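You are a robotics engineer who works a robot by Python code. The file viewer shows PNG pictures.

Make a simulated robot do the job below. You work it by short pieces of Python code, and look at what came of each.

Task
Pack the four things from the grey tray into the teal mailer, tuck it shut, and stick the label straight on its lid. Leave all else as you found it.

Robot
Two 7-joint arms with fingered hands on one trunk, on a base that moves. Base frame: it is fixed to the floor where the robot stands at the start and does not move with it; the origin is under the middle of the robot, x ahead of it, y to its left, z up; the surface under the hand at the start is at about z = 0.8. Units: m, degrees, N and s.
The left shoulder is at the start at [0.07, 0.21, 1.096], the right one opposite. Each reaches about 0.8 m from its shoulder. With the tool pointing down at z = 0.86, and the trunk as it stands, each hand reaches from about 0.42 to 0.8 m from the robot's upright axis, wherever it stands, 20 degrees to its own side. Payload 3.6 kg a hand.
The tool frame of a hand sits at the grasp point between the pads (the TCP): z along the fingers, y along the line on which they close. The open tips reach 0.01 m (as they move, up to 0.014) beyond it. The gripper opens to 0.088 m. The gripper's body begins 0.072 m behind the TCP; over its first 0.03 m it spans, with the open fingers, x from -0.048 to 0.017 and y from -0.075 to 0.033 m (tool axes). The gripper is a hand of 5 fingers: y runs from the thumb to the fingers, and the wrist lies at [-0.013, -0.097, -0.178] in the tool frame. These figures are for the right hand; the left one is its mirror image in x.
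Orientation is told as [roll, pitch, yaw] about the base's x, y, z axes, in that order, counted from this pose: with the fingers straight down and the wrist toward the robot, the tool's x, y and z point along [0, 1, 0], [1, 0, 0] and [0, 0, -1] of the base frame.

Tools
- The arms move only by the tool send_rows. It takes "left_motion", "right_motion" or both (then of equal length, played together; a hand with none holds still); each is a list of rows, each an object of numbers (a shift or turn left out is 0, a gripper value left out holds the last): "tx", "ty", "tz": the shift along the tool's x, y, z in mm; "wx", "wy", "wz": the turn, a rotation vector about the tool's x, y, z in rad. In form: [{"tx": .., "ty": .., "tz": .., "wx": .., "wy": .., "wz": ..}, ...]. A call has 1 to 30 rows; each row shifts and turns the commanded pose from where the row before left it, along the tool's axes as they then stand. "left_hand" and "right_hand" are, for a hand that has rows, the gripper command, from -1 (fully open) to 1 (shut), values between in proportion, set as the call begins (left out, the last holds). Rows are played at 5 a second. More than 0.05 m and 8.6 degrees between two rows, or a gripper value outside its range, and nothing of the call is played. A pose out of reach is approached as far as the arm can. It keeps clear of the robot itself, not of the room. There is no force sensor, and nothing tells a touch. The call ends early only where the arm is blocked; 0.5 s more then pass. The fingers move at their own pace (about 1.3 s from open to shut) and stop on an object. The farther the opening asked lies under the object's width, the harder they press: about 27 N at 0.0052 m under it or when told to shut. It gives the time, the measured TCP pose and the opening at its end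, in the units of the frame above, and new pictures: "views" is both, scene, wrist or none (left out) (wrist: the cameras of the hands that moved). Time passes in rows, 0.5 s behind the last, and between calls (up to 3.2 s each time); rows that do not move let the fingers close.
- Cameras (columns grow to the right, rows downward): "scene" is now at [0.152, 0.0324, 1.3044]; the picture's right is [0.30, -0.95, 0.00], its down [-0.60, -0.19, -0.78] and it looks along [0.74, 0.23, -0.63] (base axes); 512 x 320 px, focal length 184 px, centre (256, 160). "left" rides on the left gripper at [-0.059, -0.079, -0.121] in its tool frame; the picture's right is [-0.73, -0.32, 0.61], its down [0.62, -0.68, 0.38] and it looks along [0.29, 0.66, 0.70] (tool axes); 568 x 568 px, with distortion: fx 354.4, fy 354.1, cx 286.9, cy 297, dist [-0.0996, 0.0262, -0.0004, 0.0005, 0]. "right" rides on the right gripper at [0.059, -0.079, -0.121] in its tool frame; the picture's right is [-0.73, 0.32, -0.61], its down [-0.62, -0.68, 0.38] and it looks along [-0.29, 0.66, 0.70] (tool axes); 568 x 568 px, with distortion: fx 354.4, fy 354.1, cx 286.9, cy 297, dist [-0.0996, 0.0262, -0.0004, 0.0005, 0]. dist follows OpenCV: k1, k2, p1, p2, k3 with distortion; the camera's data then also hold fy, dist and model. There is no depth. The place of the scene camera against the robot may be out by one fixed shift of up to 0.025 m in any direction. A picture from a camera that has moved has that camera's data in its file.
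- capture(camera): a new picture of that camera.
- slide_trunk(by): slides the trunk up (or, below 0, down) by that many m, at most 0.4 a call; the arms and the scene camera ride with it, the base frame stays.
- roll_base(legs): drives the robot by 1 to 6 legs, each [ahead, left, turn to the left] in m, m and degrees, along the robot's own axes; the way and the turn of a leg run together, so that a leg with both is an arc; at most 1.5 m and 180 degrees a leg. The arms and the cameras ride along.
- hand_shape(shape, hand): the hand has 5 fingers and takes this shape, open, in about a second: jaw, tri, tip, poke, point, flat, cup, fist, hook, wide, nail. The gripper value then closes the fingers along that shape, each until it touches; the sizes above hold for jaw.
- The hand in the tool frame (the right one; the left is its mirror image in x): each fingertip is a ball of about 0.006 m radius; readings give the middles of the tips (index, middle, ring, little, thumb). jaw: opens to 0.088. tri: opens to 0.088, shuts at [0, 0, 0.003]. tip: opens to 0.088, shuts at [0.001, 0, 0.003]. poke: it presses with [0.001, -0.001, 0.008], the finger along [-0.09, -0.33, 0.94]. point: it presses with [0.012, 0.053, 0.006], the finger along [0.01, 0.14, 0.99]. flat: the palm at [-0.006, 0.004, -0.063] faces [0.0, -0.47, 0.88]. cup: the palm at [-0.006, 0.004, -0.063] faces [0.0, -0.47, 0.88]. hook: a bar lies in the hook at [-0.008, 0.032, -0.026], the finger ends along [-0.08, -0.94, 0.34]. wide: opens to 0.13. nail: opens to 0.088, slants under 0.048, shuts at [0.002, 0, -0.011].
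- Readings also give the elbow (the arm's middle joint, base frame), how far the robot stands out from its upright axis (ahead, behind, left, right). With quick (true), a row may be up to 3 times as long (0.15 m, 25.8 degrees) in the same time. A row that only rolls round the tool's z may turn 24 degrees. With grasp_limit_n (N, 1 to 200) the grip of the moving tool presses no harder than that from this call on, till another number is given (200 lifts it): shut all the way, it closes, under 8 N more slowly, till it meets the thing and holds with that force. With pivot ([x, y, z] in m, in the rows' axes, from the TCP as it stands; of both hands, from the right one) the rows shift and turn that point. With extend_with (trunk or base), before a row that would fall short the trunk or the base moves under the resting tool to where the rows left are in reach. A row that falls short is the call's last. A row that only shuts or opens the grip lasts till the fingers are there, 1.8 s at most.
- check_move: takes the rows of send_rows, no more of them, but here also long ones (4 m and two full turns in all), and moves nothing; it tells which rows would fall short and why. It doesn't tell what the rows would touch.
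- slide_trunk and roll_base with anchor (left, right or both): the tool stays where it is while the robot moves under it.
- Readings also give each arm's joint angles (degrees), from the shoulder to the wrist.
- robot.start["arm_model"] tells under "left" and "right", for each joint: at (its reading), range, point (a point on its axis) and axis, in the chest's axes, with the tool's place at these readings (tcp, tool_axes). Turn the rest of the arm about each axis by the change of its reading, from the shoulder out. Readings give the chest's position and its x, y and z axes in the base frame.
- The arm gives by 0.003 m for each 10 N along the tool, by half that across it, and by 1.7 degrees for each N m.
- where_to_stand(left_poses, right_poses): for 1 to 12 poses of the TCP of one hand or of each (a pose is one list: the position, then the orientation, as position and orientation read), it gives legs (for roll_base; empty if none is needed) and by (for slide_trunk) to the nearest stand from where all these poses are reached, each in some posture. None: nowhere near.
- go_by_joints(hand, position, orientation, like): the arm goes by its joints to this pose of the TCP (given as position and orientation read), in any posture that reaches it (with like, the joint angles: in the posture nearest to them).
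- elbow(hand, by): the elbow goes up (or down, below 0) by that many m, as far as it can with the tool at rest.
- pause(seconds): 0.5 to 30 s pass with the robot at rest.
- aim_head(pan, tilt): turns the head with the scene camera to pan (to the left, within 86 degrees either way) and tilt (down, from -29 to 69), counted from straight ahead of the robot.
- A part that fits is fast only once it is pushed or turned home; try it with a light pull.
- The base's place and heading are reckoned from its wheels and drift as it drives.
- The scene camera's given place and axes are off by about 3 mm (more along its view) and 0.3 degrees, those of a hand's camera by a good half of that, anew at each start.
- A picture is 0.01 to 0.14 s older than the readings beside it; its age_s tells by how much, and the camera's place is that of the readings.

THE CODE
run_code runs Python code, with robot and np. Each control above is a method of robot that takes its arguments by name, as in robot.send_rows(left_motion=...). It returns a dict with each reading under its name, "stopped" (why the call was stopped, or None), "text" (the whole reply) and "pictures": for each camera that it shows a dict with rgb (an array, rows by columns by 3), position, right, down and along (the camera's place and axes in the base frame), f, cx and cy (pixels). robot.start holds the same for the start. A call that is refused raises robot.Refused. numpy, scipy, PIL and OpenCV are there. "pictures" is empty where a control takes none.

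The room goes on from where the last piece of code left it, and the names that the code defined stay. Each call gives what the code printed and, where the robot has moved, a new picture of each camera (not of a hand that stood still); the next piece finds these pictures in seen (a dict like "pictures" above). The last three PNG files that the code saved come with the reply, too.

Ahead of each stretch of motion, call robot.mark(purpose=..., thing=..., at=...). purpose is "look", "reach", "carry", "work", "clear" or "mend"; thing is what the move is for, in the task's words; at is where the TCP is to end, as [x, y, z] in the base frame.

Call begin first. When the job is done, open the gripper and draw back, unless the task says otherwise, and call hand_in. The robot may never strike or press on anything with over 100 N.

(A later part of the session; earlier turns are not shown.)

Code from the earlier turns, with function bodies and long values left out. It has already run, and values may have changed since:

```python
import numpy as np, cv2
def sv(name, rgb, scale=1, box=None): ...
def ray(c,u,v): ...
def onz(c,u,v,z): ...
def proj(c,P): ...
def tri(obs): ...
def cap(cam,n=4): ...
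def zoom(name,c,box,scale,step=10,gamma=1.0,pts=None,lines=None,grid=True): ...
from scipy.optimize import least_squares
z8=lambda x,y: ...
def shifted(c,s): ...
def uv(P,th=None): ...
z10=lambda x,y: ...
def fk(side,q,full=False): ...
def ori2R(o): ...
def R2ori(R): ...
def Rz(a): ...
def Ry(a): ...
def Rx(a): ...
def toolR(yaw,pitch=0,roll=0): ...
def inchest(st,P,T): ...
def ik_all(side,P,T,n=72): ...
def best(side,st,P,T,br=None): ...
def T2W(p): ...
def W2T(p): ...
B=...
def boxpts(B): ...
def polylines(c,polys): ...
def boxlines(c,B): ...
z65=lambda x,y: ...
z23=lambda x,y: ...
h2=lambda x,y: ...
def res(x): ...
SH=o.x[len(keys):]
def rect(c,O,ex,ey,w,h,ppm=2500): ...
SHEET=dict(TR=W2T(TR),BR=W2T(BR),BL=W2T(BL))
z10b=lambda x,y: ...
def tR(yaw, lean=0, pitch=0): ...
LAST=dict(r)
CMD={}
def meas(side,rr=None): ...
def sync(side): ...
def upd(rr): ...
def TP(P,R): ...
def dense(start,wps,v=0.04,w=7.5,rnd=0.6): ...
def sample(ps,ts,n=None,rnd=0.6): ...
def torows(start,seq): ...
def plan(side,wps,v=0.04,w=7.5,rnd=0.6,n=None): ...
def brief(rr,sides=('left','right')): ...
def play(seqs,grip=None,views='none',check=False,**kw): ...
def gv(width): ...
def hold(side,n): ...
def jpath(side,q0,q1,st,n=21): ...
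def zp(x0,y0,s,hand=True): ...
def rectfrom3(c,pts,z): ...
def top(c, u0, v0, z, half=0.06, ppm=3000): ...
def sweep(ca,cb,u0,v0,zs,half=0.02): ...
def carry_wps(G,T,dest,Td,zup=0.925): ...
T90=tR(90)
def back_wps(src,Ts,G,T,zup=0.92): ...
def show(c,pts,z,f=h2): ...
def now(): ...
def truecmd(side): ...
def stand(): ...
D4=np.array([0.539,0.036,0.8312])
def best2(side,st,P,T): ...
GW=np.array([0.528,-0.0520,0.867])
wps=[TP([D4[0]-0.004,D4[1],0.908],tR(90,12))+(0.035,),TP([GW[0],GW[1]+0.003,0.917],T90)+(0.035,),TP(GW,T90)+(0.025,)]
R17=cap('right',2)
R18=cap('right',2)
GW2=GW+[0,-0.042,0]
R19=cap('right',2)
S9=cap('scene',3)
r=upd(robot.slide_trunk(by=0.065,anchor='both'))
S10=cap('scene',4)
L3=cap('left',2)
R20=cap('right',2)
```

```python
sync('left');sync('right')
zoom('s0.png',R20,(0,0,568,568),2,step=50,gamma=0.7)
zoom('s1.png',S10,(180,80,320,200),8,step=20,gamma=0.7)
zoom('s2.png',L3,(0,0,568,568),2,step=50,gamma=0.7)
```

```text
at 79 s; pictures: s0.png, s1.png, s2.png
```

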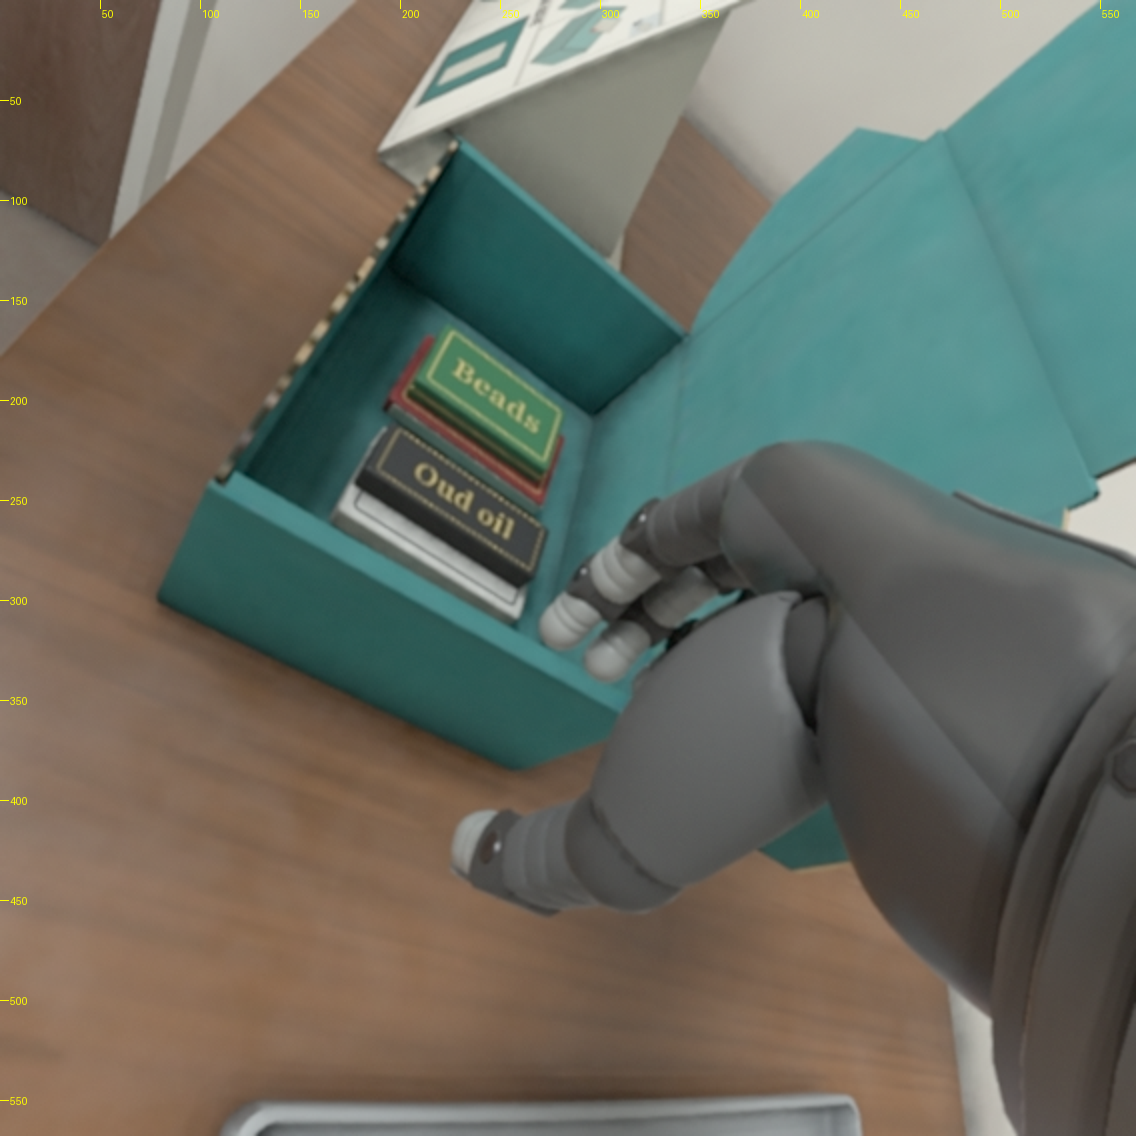

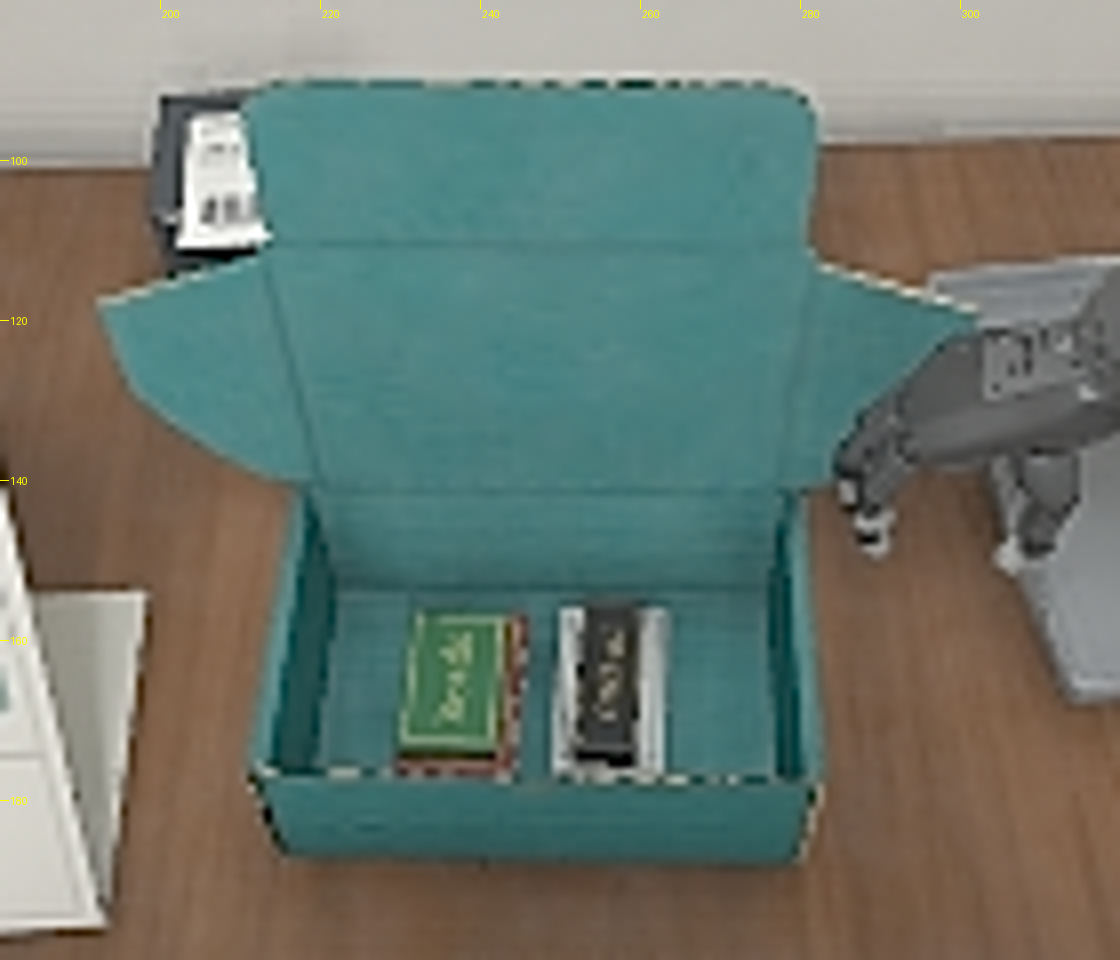

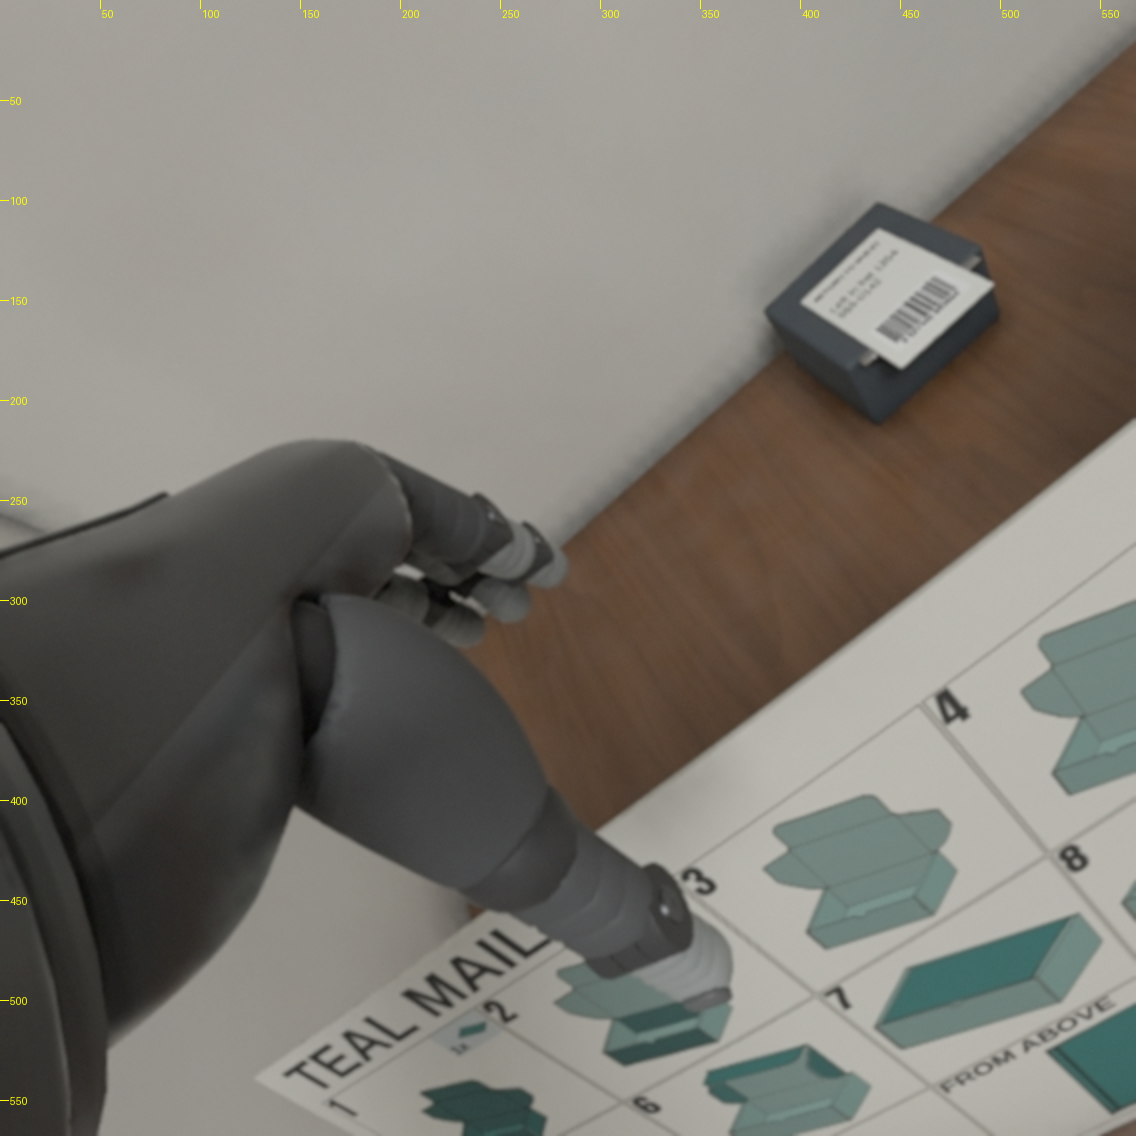

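```python
def fitbox(obs,keys,B0,freeSH=False,prior={},verbose=True):
    def res(x):
        b=dict(B0); b.update(zip(keys,x)); sh=SH+(x[len(keys):] if freeSH else 0); p=boxpts(b); r=[]
        for c,ob in obs:
            wgt=0.5
            if 'dist' not in c: c=shifted(c,sh); wgt=1
            for k,px in ob.items():
                if isinstance(k,tuple):
                    A_=np.linspace(p[k[0]],p[k[1]],40); Q=proj(c,A_)
                    for x_ in px:
                        i=min(np.argmin(np.linalg.norm(Q-x_,axis=1)),38); d=Q[i+1]-Q[i]; r.append(wgt*(d[0]*(x_[1]-Q[i][1])-d[1]*(x_[0]-Q[i][0]))/np.linalg.norm(d))
                else: r+=list(wgt*(proj(c,p[k])[0]-px))
        if freeSH: r+=list(x[len(keys):]/0.003)
        for k,(m_,s_) in prior.items(): r.append((b[k]-m_)/s_)
        return np.array(r)
    sc=[1 if k in('yaw','fl','al','wL','wR') else 0.003 for k in keys]+([.003]*3 if freeSH else [])
    o=least_squares(res,[B0[k] for k in keys]+([0,0,0] if freeSH else []),loss='soft_l1',x_scale=sc)
    b=dict(B0); b.update(zip(keys,o.x))
    if verbose: print({k:round(float(b[k]),4) for k in keys},o.x[len(keys):],'res',res(o.x).round(1))
    return b,o.x[len(keys):]
f=zp(180,80,8,False)
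obs=[(R20,dict(TFR=h2(208,486),BFR=h2(157,599),BBR=h2(517,771),TFL=h2(455,133),TBL=h2(692,334),tipL=h2(858,127),lidL=h2(942,130),lidR=h2(1099,494),kneeR=h2(793,869),flL=h2(595,416))),
(S10,dict(tipL=f(97,303),tipR=f(983,317),TFL=f(248,770),TFR=f(823,782),BFL=f(285,852),BFR=f(803,863),TBL=f(290,487),TBR=f(806,492),lidL=f(263,243),lidR=f(812,249)))]
B,dsh=fitbox(obs,['u','v','yaw','al','wL','wR','z0'],B,True); SH=SH+dsh; print(SH)
def handcaps(side,o,shape='jaw'):
    yt=o/2+0.006; C=[]
    for x,zt in ((0.005,0.003),(-0.009,0.003),(-0.023,0.0),(-0.036,-0.012)):
        tip=[x,yt,zt]; m1=[x,0.018+0.72*yt,zt-0.018]; m2=[x*1.05,0.03+0.4*yt,-0.04+zt*0.5]; kn=[x*1.05,0.022,-0.068]
        C+=[(tip,m1,0.007),(m1,m2,0.008),(m2,kn,0.009),(kn,[-0.013+(x+0.0155)*0.8,-0.04,-0.112],0.014)]
    C+=[([0,-yt,0.003],[0,-0.016-0.65*yt,-0.028],0.009),([0,-0.016-0.65*yt,-0.028],[-0.002,-0.03,-0.07],0.015),([-0.002,-0.03,-0.07],[-0.01,-0.048,-0.11],0.02)]
    C+=[([-0.013,-0.05,-0.117],[-0.013,-0.097,-0.178],0.033),([-0.03,-0.097,-0.178],[0.004,-0.097,-0.178],0.04),([0.059,-0.079,-0.121],[0.064,-0.091,-0.134],0.016),([0.06,-0.085,-0.13],[0,-0.07,-0.14],0.008)]
    m=np.array([1,1,1] if side=='right' else [-1,1,1.])
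    pts=[];rad=[]
    for a,b_,r_ in C:
        for t in np.linspace(0,1,5): pts.append((np.array(a)*(1-t)+np.array(b_)*t)*m); rad.append(r_)
    return np.array(pts),np.array(rad)
def circles(c,side,o,P,R):
    pts,rad=handcaps(side,o); W=pts@R.T+P; px=proj(c,W); d=(W-c['position'])@c['along']; out=[]
    for p_,r_,d_ in zip(px,rad,d):
        rr=r_*c['f']/d_; out.append([(p_[0]+rr*np.cos(a),p_[1]+rr*np.sin(a)) for a in np.linspace(0,6.29,12)])
    return out
Ss=shifted(S10,SH)
zoom('s0.png',S10,(0,20,140,130),7,step=20,gamma=0.7,lines=circles(Ss,'left',0.088,*meas('left'))[::2])
zoom('s1.png',S10,(180,80,380,200),6,step=20,gamma=0.7,lines=circles(Ss,'right',0.0445,*meas('right'))[::2]+boxlines(Ss,B))
```

```text
{'u': 0.5349, 'v': 0.0243, 'yaw': -3.6628, 'al': 90.0737, 'wL': 1.6461, 'wR': 3.2687, 'z0': 0.8038} [-0.0006 -0.0016 -0.0015] res [ 0.2 -0.1 -0.7  0.7 -1.7  0.3  1.1  0.7 -0.8 -0.3  0.8 -0.8  0.  -0.1
 -0.1  0.2  0.6 -2.4 -0.1  1.2  0.6 -0.  -0.3  0.   0.   0.2  0.1 -0.2
 -0.1  0.2 -0.1 -0.1  0.8 -0.1 -0.3  0.2 -0.6  0.1  0.6  0.2 -0.2 -0.5
 -0.5]
[ 0.0159  0.0048 -0.007 ]
at 79 s; pictures: s0.png, s1.png
```

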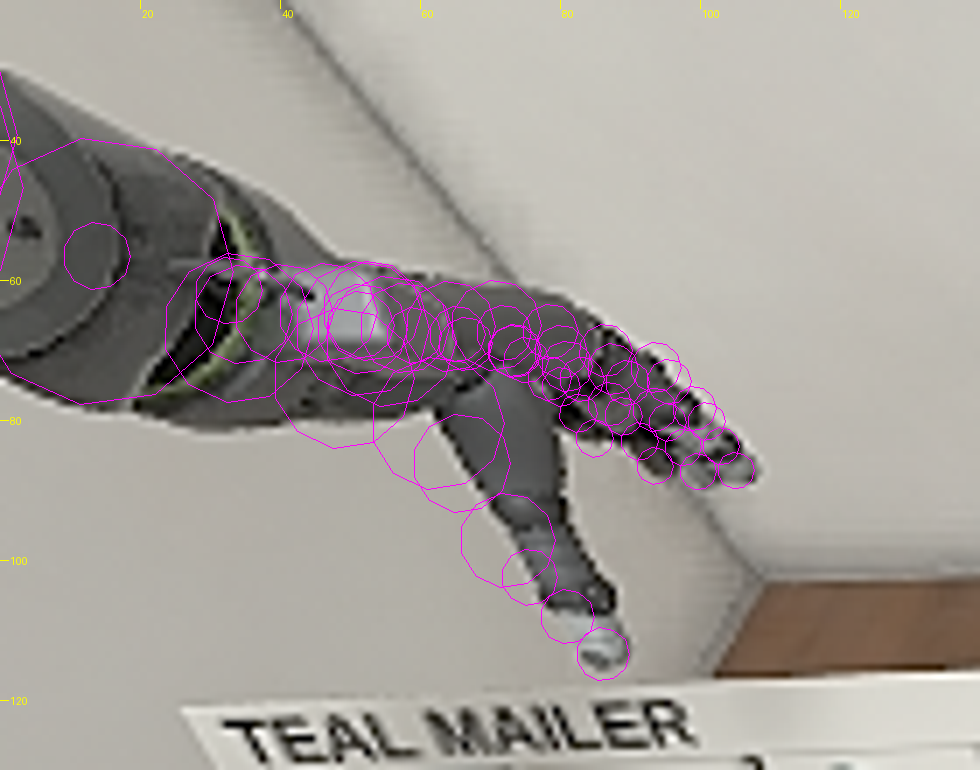

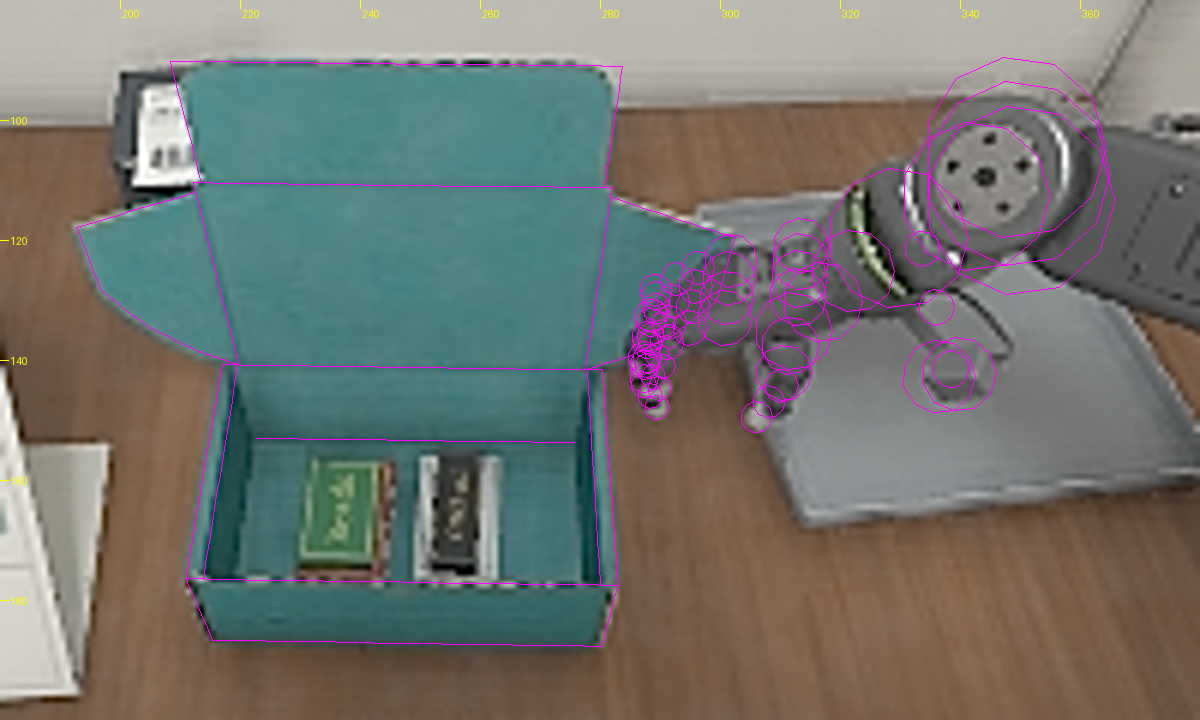

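```python
def handcaps(side,o,shape='jaw'):
    yt=o/2+0.006; C=[]
    for x,zt in ((0.005,0.003),(-0.009,0.003),(-0.023,0.0),(-0.036,-0.012)):
        tip=[x,yt,zt]; m1=[x,0.018+0.68*yt,zt-0.018]; m2=[x*1.05,0.027+0.36*yt,-0.04+zt*0.5]; kn=[x*1.05,0.02,-0.068]
        C+=[(tip,m1,0.007),(m1,m2,0.008),(m2,kn,0.01),(kn,[-0.013+(x+0.0155)*0.8,-0.04,-0.112],0.014)]
    C+=[([0,-yt,0.003],[0,-0.014-0.55*yt,-0.028],0.009),([0,-0.014-0.55*yt,-0.028],[-0.002,-0.02,-0.07],0.013),([-0.002,-0.02,-0.07],[-0.01,-0.045,-0.11],0.018)]
    C+=[([-0.013,-0.055,-0.123],[-0.013,-0.097,-0.178],0.033),([-0.03,-0.097,-0.178],[0.004,-0.097,-0.178],0.04),([0.059,-0.079,-0.121],[0.064,-0.091,-0.134],0.016),([0.06,-0.085,-0.13],[0,-0.07,-0.14],0.008)]
    m=np.array([1,1,1] if side=='right' else [-1,1,1.])
    pts=[];rad=[]
    for a,b_,r_ in C:
        for t in np.linspace(0,1,5): pts.append((np.array(a)*(1-t)+np.array(b_)*t)*m); rad.append(r_)
    return np.array(pts),np.array(rad)
def polydist(X,V):
    V=np.array(V); n=np.cross(V[1]-V[0],V[2]-V[0]); n/=np.linalg.norm(n); h=(X-V[0])@n; ins=np.ones(len(X),bool); de=np.full(len(X),9.)
    for i in range(len(V)):
        a,b=V[i],V[(i+1)%len(V)]; e=b-a; ins&=(np.cross(e,X-a)@n)>=-1e-9
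        t=np.clip((X-a)@e/(e@e),0,1); de=np.minimum(de,np.linalg.norm(X-a-t[:,None]*e,axis=1))
    return np.where(ins,np.abs(h),de)
def plates(B):
    p=boxpts(B); g=lambda *k:[p[x] for x in k]; s=SHEET
    return dict(lid=g('hinL','lidL','lidR','hinR'),flap=g('frL','ftL','ftR','frR'),wL=g('rootL','tipL','kneeL','m1L','m2L','hinL'),wR=g('rootR','tipR','kneeR','m1R','m2R','hinR'),front=g('TFL','TFR','BFR','BFL'),left=g('TFL','TBL','BBL','BFL'),right=g('TFR','TBR','BBR','BFR'),
      sheet=[T2W(x) for x in (s['TR'],s['BR'],s['BL'],s['BL']+s['TR']-s['BR'])])
def clear(side,o,pose,B):
    pts,rad=handcaps(side,o); X=pts@pose[1].T+pose[0]
    return {k:int(round(1000*float((polydist(X,V)-rad).min()))) for k,V in plates(B).items()}
def BP(p,R,B_=None):   # box frame (z absolute) -> base frame
    b=B_ or B; Rb=Rz(b['yaw']); return TP(np.array([b['u'],b['v'],0])+Rb@np.array(p,float),Rb@R)
def mir(R): return np.diag([1,-1,1.])@R@np.diag([-1,1,1.])
def tipat(side,pt,R,o,fing=0):
    off=np.array([[0.005,o/2+0.006,0.003],[-0.009,o/2+0.006,0.003]][fing])*([1,1,1] if side=='right' else [-1,1,1])
    return BP(np.array(pt)-R@off,R)
def wingpose(side,th,R,o,rho=0.055,z=0.982,al=90):
    sg=1 if side=='left' else -1; t=np.radians(th); a=np.radians(al); s=z-0.887
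    ds=np.array([-np.cos(a),0,np.sin(a)]); dn=np.array([-np.sin(a),0,-np.cos(a)])
    pt=np.array([B['D']/2,sg*(0.111+rho*np.cos(t)),0.887])+ds*s+dn*rho*np.sin(t)
    return tipat(side,pt,R,o)
o=0.07; Rw=tR(15)
for th in (-18,0,20,45,70,95,120,135):
    ps=wingpose('right',th,Rw,o); b=dict(B,wR=max(3,th+9)); bb=best2('right',stand(),W2T(ps[0]),Rz(-13.5)@ps[1])
    print(th,W2T(ps[0]).round(3),clear('right',o,ps,b),round(bb[2]))
app=[TP([0.53,-0.215,0.985],tR(45)),wingpose('right',-12,tR(20),o,rho=0.105,z=0.99),wingpose('right',-18,Rw,o)]
seq=plan('right',app,v=0.03,w=7)
for ps in seq: print(W2T(ps[0]).round(3),clear('right',o,ps,B)['wR'])
```

```text
-18 [ 0.581 -0.158  0.985] {'lid': 44, 'flap': 47, 'wL': 266, 'wR': 11, 'front': 141, 'left': 296, 'right': 98, 'sheet': 349} 34
0 [ 0.563 -0.159  0.985] {'lid': 44, 'flap': 50, 'wL': 268, 'wR': 1, 'front': 132, 'left': 298, 'right': 97, 'sheet': 355} 33
20 [ 0.545 -0.155  0.985] {'lid': 44, 'flap': 50, 'wL': 265, 'wR': 1, 'front': 121, 'left': 295, 'right': 96, 'sheet': 356} 31
45 [ 0.526 -0.141  0.985] {'lid': 42, 'flap': 49, 'wL': 255, 'wR': 0, 'front': 107, 'left': 283, 'right': 92, 'sheet': 350} 28
70 [ 0.514 -0.12   0.985] {'lid': 42, 'flap': 48, 'wL': 237, 'wR': -1, 'front': 95, 'left': 264, 'right': 88, 'sheet': 331} 27
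95 [ 0.513 -0.096  0.985] {'lid': 39, 'flap': 45, 'wL': 215, 'wR': -3, 'front': 90, 'left': 242, 'right': 87, 'sheet': 307} 26
120 [ 0.521 -0.074  0.985] {'lid': 26, 'flap': 31, 'wL': 191, 'wR': -4, 'front': 91, 'left': 221, 'right': 87, 'sheet': 285} 25
135 [ 0.531 -0.063  0.985] {'lid': 16, 'flap': 19, 'wL': 178, 'wR': -5, 'front': 94, 'left': 211, 'right': 89, 'sheet': 274} 25
[ 0.532 -0.151  0.945] 13
[ 0.531 -0.161  0.951] 10
[ 0.531 -0.175  0.96 ] 5
[ 0.531 -0.19   0.969] 7
[ 0.531 -0.205  0.979] 21
[ 0.535 -0.213  0.985] 26
[ 0.547 -0.214  0.988] 18
[ 0.56  -0.213  0.989] 16
[ 0.572 -0.212  0.991] 23
[ 0.581 -0.204  0.991] 25
[ 0.582 -0.18   0.988] 16
[ 0.581 -0.161  0.986] 12
[ 0.581 -0.158  0.985] 11
at 79 s; pictures: none, as the robot has not moved
```

```python
app=[TP([0.522,-0.215,0.98],tR(45)),wingpose('right',-12,tR(20),o,rho=0.105,z=0.99),wingpose('right',-18,Rw,o)]
robot.mark(purpose="reach",thing="right wing of the mailer's lid",at=[float(x) for x in app[-1][0]])
r=play({'right':plan('right',app,v=0.032,w=8)},grip={'right':gv(o)})
arc=[wingpose('right',th,Rw,o) for th in (-6,6,18,30,42)]
robot.mark(purpose="work",thing="right wing: fold inward",at=[float(x) for x in wingpose('right',120,Rw,o)[0]])
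r=play({'right':plan('right',arc,v=0.012,rnd=0.4)})
R21=cap('right',2); S11=cap('scene',3); b=dict(B,wR=51)
zoom('s0.png',R21,(0,0,568,568),2,step=50,gamma=0.7,lines=boxlines(R21,b)); zoom('s1.png',S11,(180,70,340,200),7,step=20,gamma=0.7,lines=boxlines(shifted(S11,SH),b))
```

```text
t 82.3 stopped None chest z 1.2756
  right T [ 0.5805 -0.1577  0.9851] ori [ 0.4  0.3 11.2] w 0.0691 err mm [0.  0.  0.1] deg 0.5 q [71.9, 48.7, -86.4, 101.8, 47.4, -57.1, 53.0] elb [ 0.295 -0.407  1.207]
  NOTE ["right joints allow a turn about the tool's z of: [110.0, -100.0]"]
t 84.4 stopped None chest z 1.2756
  right T [ 0.5295 -0.1447  0.9836] ori [ 0.4  0.3 11.2] w 0.068 err mm [ 1.9 -1.9 -1.4] deg 0.5 q [69.1, 52.2, -86.0, 114.2, 41.4, -62.5, 61.1] elb [ 0.277 -0.418  1.2  ]
  NOTE ["right joints allow a turn about the tool's z of: [120.0, -130.0]"]
at 84 s; pictures: scene, right, s0.png, s1.png
```

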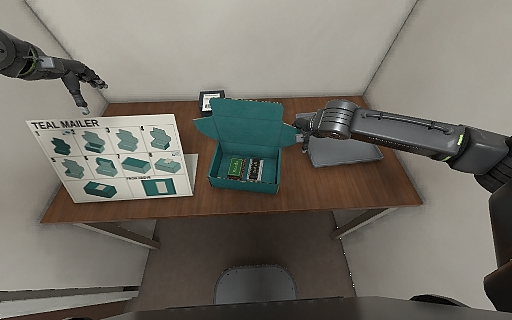

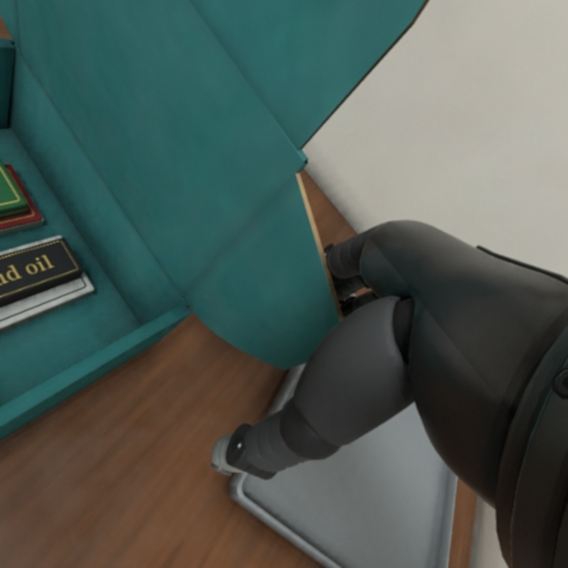

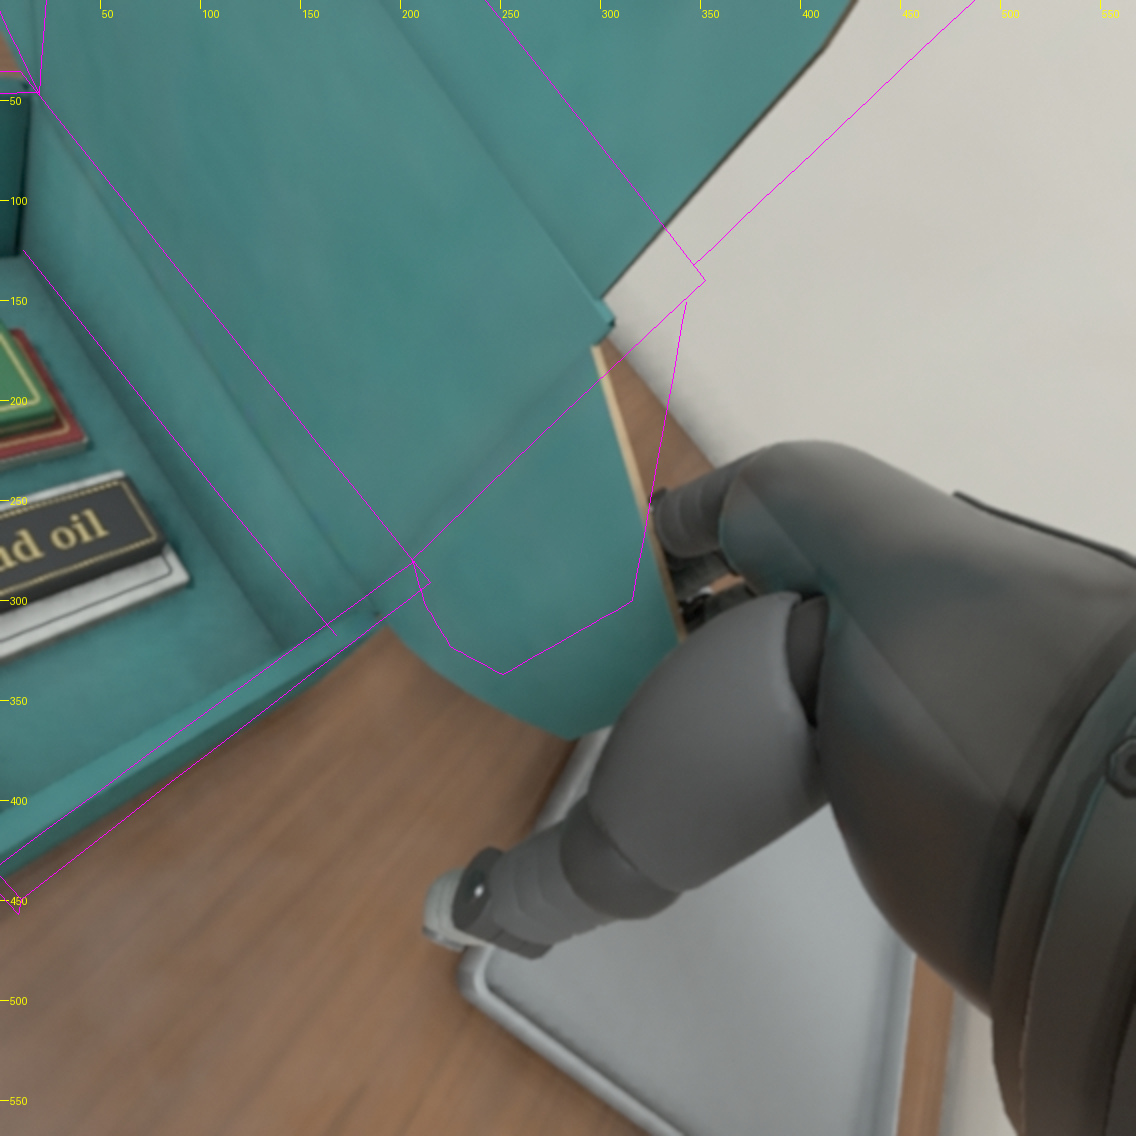

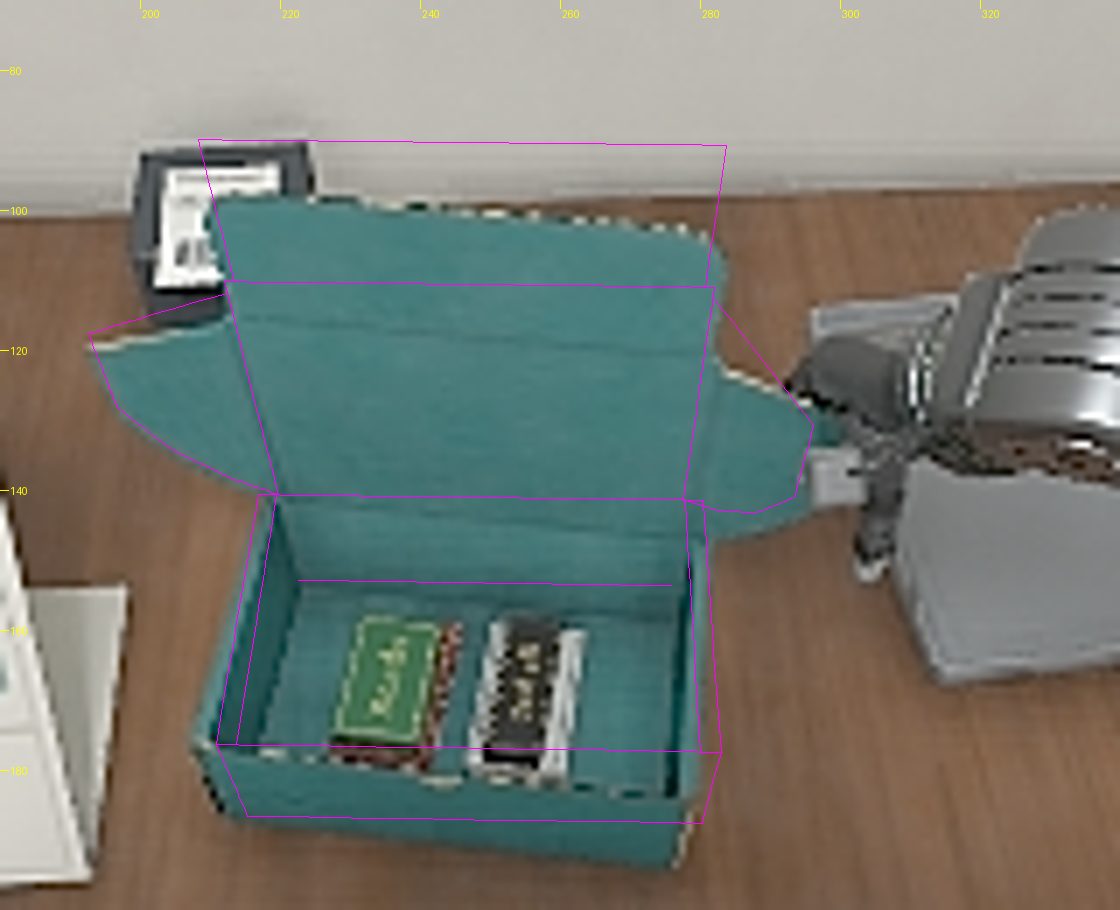

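```python
f=zp(180,70,7,False)
obs=[(R21,dict(lidR=h2(615,323),rootR=h2(594,347),kneeR=h2(567,739),TBR=h2(388,628),frR=h2(601,299),flL=h2(18,256),TBL=h2(25,76))),
(S11,dict(tipL=f(88,349),TFL=f(192,745),TFR=f(697,803),BFL=f(226,813),BFR=f(676,869),TBR=f(708,540),lidL=f(227,316),lidR=f(718,355)))]
B1,_=fitbox(obs,['u','v','yaw','al','wL','wR'],B)
print(r['right_fingertips'])
zoom('s0.png',R21,(0,0,568,568),1.6,step=50,gamma=0.7,lines=boxlines(R21,B1)); zoom('s1.png',S11,(180,70,340,200),6,step=20,gamma=0.7,lines=boxlines(shifted(S11,SH),B1))
```

```text
{'u': 0.5216, 'v': 0.0316, 'yaw': -9.6648, 'al': 83.2905, 'wL': 1.3328, 'wR': 7.5031} [] res [-0.2 -0.2  0.6  0.3 -0.2 -0.2 -0.7 -1.3  0.1  1.2  1.2  0.1 -0.8  0.5
 -0.1 -0.  -0.6 -0.  -0.6 -0.3 -0.6  0.5  0.  -0.1  0.  -0.1 -1.  -0.1
  0.1  0.6]
[[0.0055, 0.0407, 0.0024], [-0.0092, 0.041, 0.0024], [-0.0227, 0.0408, 0.0012], [-0.0348, 0.0399, -0.0131], [-0.0001, -0.0411, 0.0023]]
at 84 s; pictures: s0.png, s1.png
```

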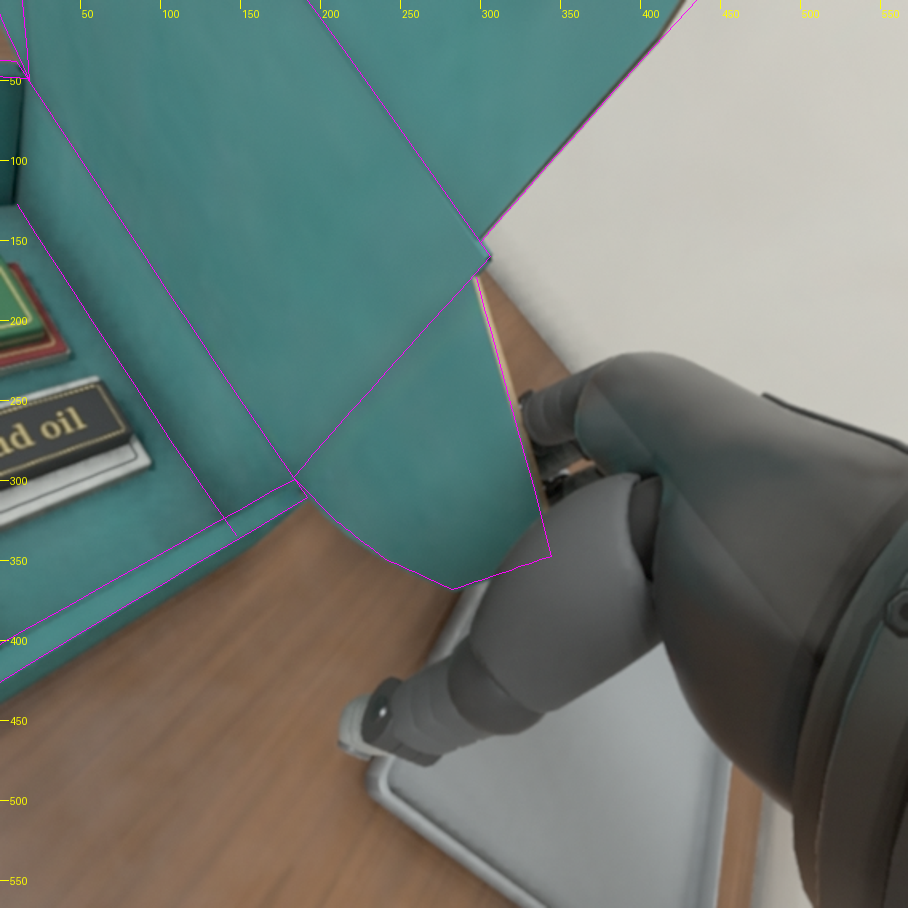

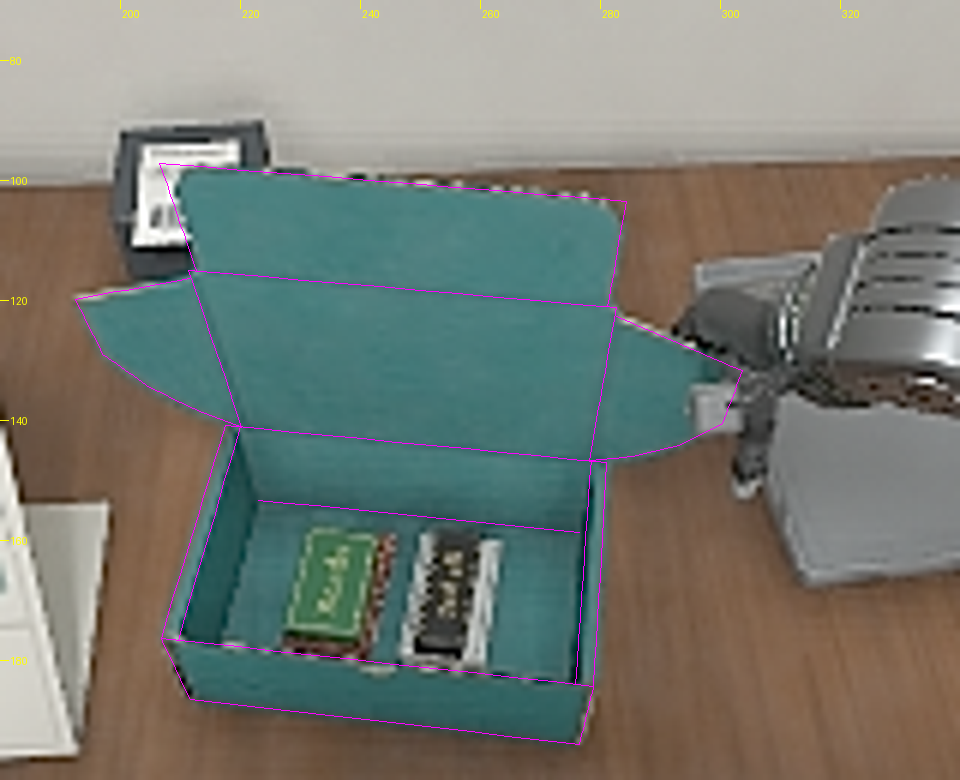

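```python
def inbox(Pw,b): return Rz(-b['yaw'])@(W2T(Pw)-[b['u'],b['v'],0])
for z in (0.826,0.829):
    Q=np.array([inbox(onz(R20,*h2(*p),z),B) for p in [(452,329),(561,408),(547,463),(428,383)]]); print('green frame',z,Q.mean(0),np.linalg.norm(Q[1]-Q[0]),np.linalg.norm(Q[3]-Q[0]))
for z in (0.831,0.834):
    Q=np.array([inbox(onz(R20,*h2(*p),z),B) for p in [(398,432),(544,531),(533,571),(377,470)]]); print('black frame',z,Q.mean(0),np.linalg.norm(Q[1]-Q[0]),np.linalg.norm(Q[3]-Q[0]))
Bold=B; B=dict(B1)
RL=tR(-30); oL=0.018
hp=np.array([0.002,0.043,0.845])
wl=[TP([0.47,0.29,1.10],tR(-18)),BP([-0.045,0.09,0.99],RL),BP(hp+[-0.005,0,0.06],RL),BP(hp,RL)+(0.02,)]
seqL=plan('left',wl,v=0.04)
for ps in seqL[::2]+seqL[-1:]:
    bb=best2('left',stand(),W2T(ps[0]),Rz(-13.5)@ps[1]); print(W2T(ps[0]).round(3),clear('left',0.05,ps,B),round(bb[2]),bb[0].round(0))
play({'left':seqL},check=True)
```

```text
green frame 0.826 [0.0073 0.0531 0.826 ] 0.07308464580008253 0.04578285592023645
green frame 0.829 [0.0064 0.0494 0.829 ] 0.07216457052773563 0.04520648761238626
black frame 0.831 [ 0.0093 -0.0276  0.831 ] 0.08207211326231614 0.025202602614395705
black frame 0.834 [ 0.0084 -0.0304  0.834 ] 0.08101674961127908 0.02487852285510214
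[0.557 0.396 1.143] {'lid': 271, 'flap': 256, 'wL': 225, 'wR': 478, 'front': 338, 'left': 337, 'right': 537, 'sheet': 68} 23 [ 114.   73. -111.  101.   80.  -58.   30.]
[0.518 0.348 1.124] {'lid': 221, 'flap': 205, 'wL': 182, 'wR': 430, 'front': 290, 'left': 290, 'right': 483, 'sheet': 59} 23 [ 108.   78. -105.  113.   76.  -58.   32.]
[0.476 0.289 1.098] {'lid': 174, 'flap': 156, 'wL': 151, 'wR': 367, 'front': 231, 'left': 230, 'right': 409, 'sheet': 73} 19 [ 69.  78. -67. 125.  69. -62.  32.]
[0.479 0.225 1.056] {'lid': 110, 'flap': 101, 'wL': 105, 'wR': 292, 'front': 169, 'left': 166, 'right': 331, 'sheet': 50} 19 [ 63.  69. -68. 125.  62. -61.  32.]
[0.488 0.161 1.012] {'lid': 62, 'flap': 60, 'wL': 60, 'wR': 220, 'front': 114, 'left': 114, 'right': 251, 'sheet': 60} 24 [ 68.  58. -81. 120.  56. -55.  33.]
[0.505 0.109 0.959] {'lid': 32, 'flap': 41, 'wL': 39, 'wR': 164, 'front': 64, 'left': 69, 'right': 183, 'sheet': 93} 33 [ 74.  47. -96. 111.  51. -46.  38.]
[0.525 0.076 0.901] {'lid': 13, 'flap': 59, 'wL': 44, 'wR': 131, 'front': 40, 'left': 55, 'right': 139, 'sheet': 91} 41 [  71.   37. -101.   99.   45.  -40.   42.]
[0.529 0.074 0.861] {'lid': 13, 'flap': 82, 'wL': 45, 'wR': 130, 'front': 39, 'left': 52, 'right': 133, 'sheet': 73} 45 [  66.   34. -100.   92.   43.  -36.   41.]
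[0.531 0.074 0.845] {'lid': 14, 'flap': 89, 'wL': 46, 'wR': 130, 'front': 41, 'left': 49, 'right': 133, 'sheet': 67} 47 [  64.   33. -100.   89.   42.  -34.   40.]
[0.531 0.074 0.845] {'lid': 14, 'flap': 89, 'wL': 46, 'wR': 130, 'front': 41, 'left': 49, 'right': 133, 'sheet': 67} 47 [  64.   33. -100.   89.   42.  -34.   40.]
{'left': 17} left hand would fall short: row 11, 12, 13, 14, 15, 16 (row 11: joint 1, 2 at its end (1 is at the shoulder); short by 0.027 m and 1.0 degrees; another posture of the arm reaches the last pose; with extend_with the robot looks for a place from which the rows are in reach)
left fingertips at the last pose, as now bent (base frame): [[0.54, 0.169, 0.844], [0.547, 0.181, 0.843], [0.553, 0.194, 0.846], [0.557, 0.206, 0.862], [0.454, 0.217, 0.845]]
at 84 s; pictures: scene
```

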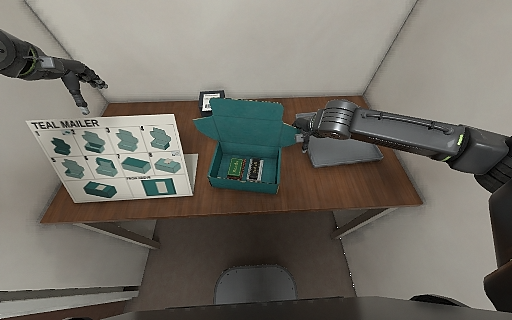

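```python
def jposes(side,q0,q1,st,n=21):
    out=[]
    for s in np.linspace(0,1,n):
        P,T_,pts,_=fk(side,q0+(q1-q0)*s,True); Rb=Rz(st[2]); out.append(TP(Rb@P+[st[0],st[1],st[3]],Rb@T_)+(Rb@pts[3]+[st[0],st[1],st[3]],))
    return out
qL=np.array(LAST['left_joint angles'])
for tgt in (BP([-0.045,0.085,0.99],RL),BP([-0.035,0.055,0.95],RL)):
    q,el,m=ik_all('left',*inchest(stand(),W2T(tgt[0]),Rz(-13.5)@tgt[1]))
    k=(q[:,5]<0)&(m>12)&(q[:,1]<90)&(np.abs(el[:,1])>0.15)
    for qq in q[k][::2]:
        J=jposes('left',qL,qq,stand()); cl=[clear('left',0.088,j,B) for j in J]; Pp=np.array([W2T(j[0]) for j in J])
        print(qq.round(0),{kk:min(c[kk] for c in cl) for kk in ('sheet','flap','lid','wL','left','front')},'len',np.linalg.norm(np.diff(Pp,axis=0),axis=1).sum().round(2),'zmax',Pp[:,2].max().round(2),'mid',Pp[10].round(2))
```

```text
[ 42.  44. -53. 117.  49. -68.  19.] {'sheet': -9, 'flap': 38, 'lid': 37, 'wL': 41, 'left': 75, 'front': 86} len 0.61 zmax 1.15 mid [0.45 0.47 1.01]
[ 53.  49. -66. 117.  52. -62.  25.] {'sheet': -9, 'flap': 38, 'lid': 37, 'wL': 39, 'left': 81, 'front': 87} len 0.58 zmax 1.15 mid [0.47 0.45 1.01]
[ 65.  51. -81. 117.  53. -55.  31.] {'sheet': -9, 'flap': 38, 'lid': 37, 'wL': 36, 'left': 86, 'front': 89} len 0.56 zmax 1.15 mid [0.48 0.44 1.01]
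[ 78.  51. -97. 117.  54. -48.  38.] {'sheet': -10, 'flap': 37, 'lid': 34, 'wL': 34, 'left': 90, 'front': 90} len 0.55 zmax 1.15 mid [0.49 0.42 1.01]
[  91.   49. -112.  117.   54.  -41.   45.] {'sheet': -10, 'flap': 35, 'lid': 31, 'wL': 30, 'left': 91, 'front': 91} len 0.55 zmax 1.15 mid [0.5  0.4  1.01]
[ 102.   45. -126.  117.   52.  -34.   54.] {'sheet': -10, 'flap': 30, 'lid': 26, 'wL': 25, 'left': 92, 'front': 91} len 0.57 zmax 1.15 mid [0.51 0.37 1.  ]
[ 36.  36. -51. 111.  41. -68.  16.] {'sheet': -10, 'flap': 48, 'lid': 31, 'wL': 40, 'left': 26, 'front': 40} len 0.71 zmax 1.15 mid [0.44 0.48 0.97]
[ 45.  40. -62. 111.  44. -63.  23.] {'sheet': -10, 'flap': 48, 'lid': 31, 'wL': 37, 'left': 33, 'front': 43} len 0.68 zmax 1.15 mid [0.45 0.47 0.98]
[ 55.  43. -75. 111.  46. -57.  30.] {'sheet': -10, 'flap': 48, 'lid': 31, 'wL': 35, 'left': 40, 'front': 44} len 0.66 zmax 1.15 mid [0.46 0.46 0.98]
[ 66.  44. -89. 111.  47. -51.  37.] {'sheet': -11, 'flap': 48, 'lid': 31, 'wL': 33, 'left': 43, 'front': 46} len 0.64 zmax 1.15 mid [0.48 0.44 0.98]
[  77.   44. -102.  111.   47.  -44.   45.] {'sheet': -11, 'flap': 48, 'lid': 30, 'wL': 30, 'left': 49, 'front': 49} len 0.63 zmax 1.15 mid [0.49 0.42 0.97]
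[  88.   41. -115.  111.   46.  -38.   54.] {'sheet': -14, 'flap': 47, 'lid': 27, 'wL': 27, 'left': 52, 'front': 51} len 0.63 zmax 1.15 mid [0.5  0.4  0.97]
[  96.   37. -127.  111.   42.  -32.   65.] {'sheet': -13, 'flap': 46, 'lid': 24, 'wL': 24, 'left': 54, 'front': 51} len 0.66 zmax 1.15 mid [0.51 0.37 0.96]
at 84 s; pictures: none, as the robot has not moved
```

```python
for w0 in ([0.42,0.36,1.10],[0.40,0.34,1.06],[0.40,0.38,1.04],[0.37,0.33,1.05],[0.43,0.40,1.0],[0.38,0.30,1.0]):
    wl=[TP([0.49,0.39,1.13],tR(-3)),TP(w0,tR(-10)),BP([-0.055,0.09,0.975],RL),BP(hp+[-0.005,0,0.06],RL),BP(hp,RL)+(0.02,)]
    seqL=plan('left',wl,v=0.045)
    t=robot.check_move(left_motion=torows(CMD['left'],seqL))['text'].split('\n')[0]
    print(w0,len(seqL),min(clear('left',0.06,ps,B)['sheet'] for ps in seqL),t[:170])
```

```text
[0.42, 0.36, 1.1] 18 44 left hand would fall short: row 12, 13, 14, 15, 16, 17 (row 12: joint 1, 2 at its end (1 is at the shoulder); short by 0.029 m and 1.0 degrees; another posture of the arm
[0.4, 0.34, 1.06] 18 49 every row is in reach
[0.4, 0.38, 1.04] 19 39 every row is in reach
[0.37, 0.33, 1.05] 19 55 every row is in reach
[0.43, 0.4, 1.0] 19 23 every row is in reach
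[0.38, 0.3, 1.0] 18 47 every row is in reach
at 84 s; pictures: scene
```

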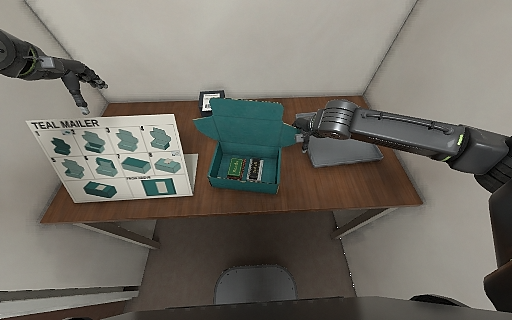

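```python
hp=np.array([0.004,0.043,0.846])
wl=[TP([0.49,0.385,1.125],tR(-3)),TP([0.39,0.33,1.045],tR(-10)),BP([-0.055,0.09,0.975],RL),BP(hp+[-0.005,0,0.06],RL),BP(hp,RL)+(0.025,)]
seqL=plan('left',wl,v=0.043)
ZW=0.965; RHO=0.059
seqR=plan('right',[wingpose('right',-12,Rw,o,rho=0.045,z=0.98),wingpose('right',-14,Rw,o,rho=RHO,z=ZW)],v=0.008,n=8); seqR=hold('right',len(seqL)-8)+seqR
print(clear('right',o,seqR[-1],dict(B,al=90,wR=3)))
play({'left':seqL,'right':seqR},check=True)
robot.mark(purpose="reach",thing="teal mailer: left hand holds it down on its contents",at=[float(x) for x in seqL[-1][0]])
r=play({'left':seqL,'right':seqR},grip={'left':gv(oL)})
R22=cap('right',2); S12=cap('scene',3); L4=cap('left',2); b=dict(B,al=90,wR=3)
zoom('s0.png',R22,(0,0,568,568),2,step=50,gamma=0.7,lines=boxlines(R22,b)); zoom('s1.png',L4,(0,0,568,568),2,step=50,gamma=0.6,lines=boxlines(L4,b))
```

```text
{'lid': 48, 'flap': 52, 'wL': 271, 'wR': 1, 'front': 132, 'left': 295, 'right': 84, 'sheet': 347}
{'left': 18, 'right': 18} every row is in reach
left fingertips at the last pose, as now bent (base frame): [[0.542, 0.169, 0.845], [0.549, 0.182, 0.844], [0.556, 0.194, 0.847], [0.559, 0.207, 0.863], [0.456, 0.218, 0.846]]
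right fingertips at the last pose, as now bent (base frame): [[0.604, -0.009, 0.966], [0.608, -0.023, 0.965], [0.613, -0.036, 0.967], [0.616, -0.048, 0.98], [0.528, -0.04, 0.967]]
t 90.4 stopped None chest z 1.2783
  left T [0.5322 0.0731 0.8462] ori [  0.   -0.1 -39.7] w 0.0185 err mm [-0.6 -0.2  0.2] deg 0.1 q [31.9, 25.8, -52.9, 88.7, 36.1, -53.4, 6.5] elb [0.243 0.338 1.042]
  right T [ 0.5454 -0.1586  0.969 ] ori [0.3 0.1 5.3] w 0.069 err mm [1.1 0.  1. ] deg 0.3 q [67.0, 51.0, -85.7, 109.7, 38.5, -62.6, 64.9] elb [ 0.281 -0.414  1.197]
  NOTE ["left joints allow a turn about the tool's z of: [90.0, -60.0]", "right joints allow a turn about the tool's z of: [110.0, -120.0]"]
at 90 s; pictures: scene, right, left, s0.png, s1.png
```

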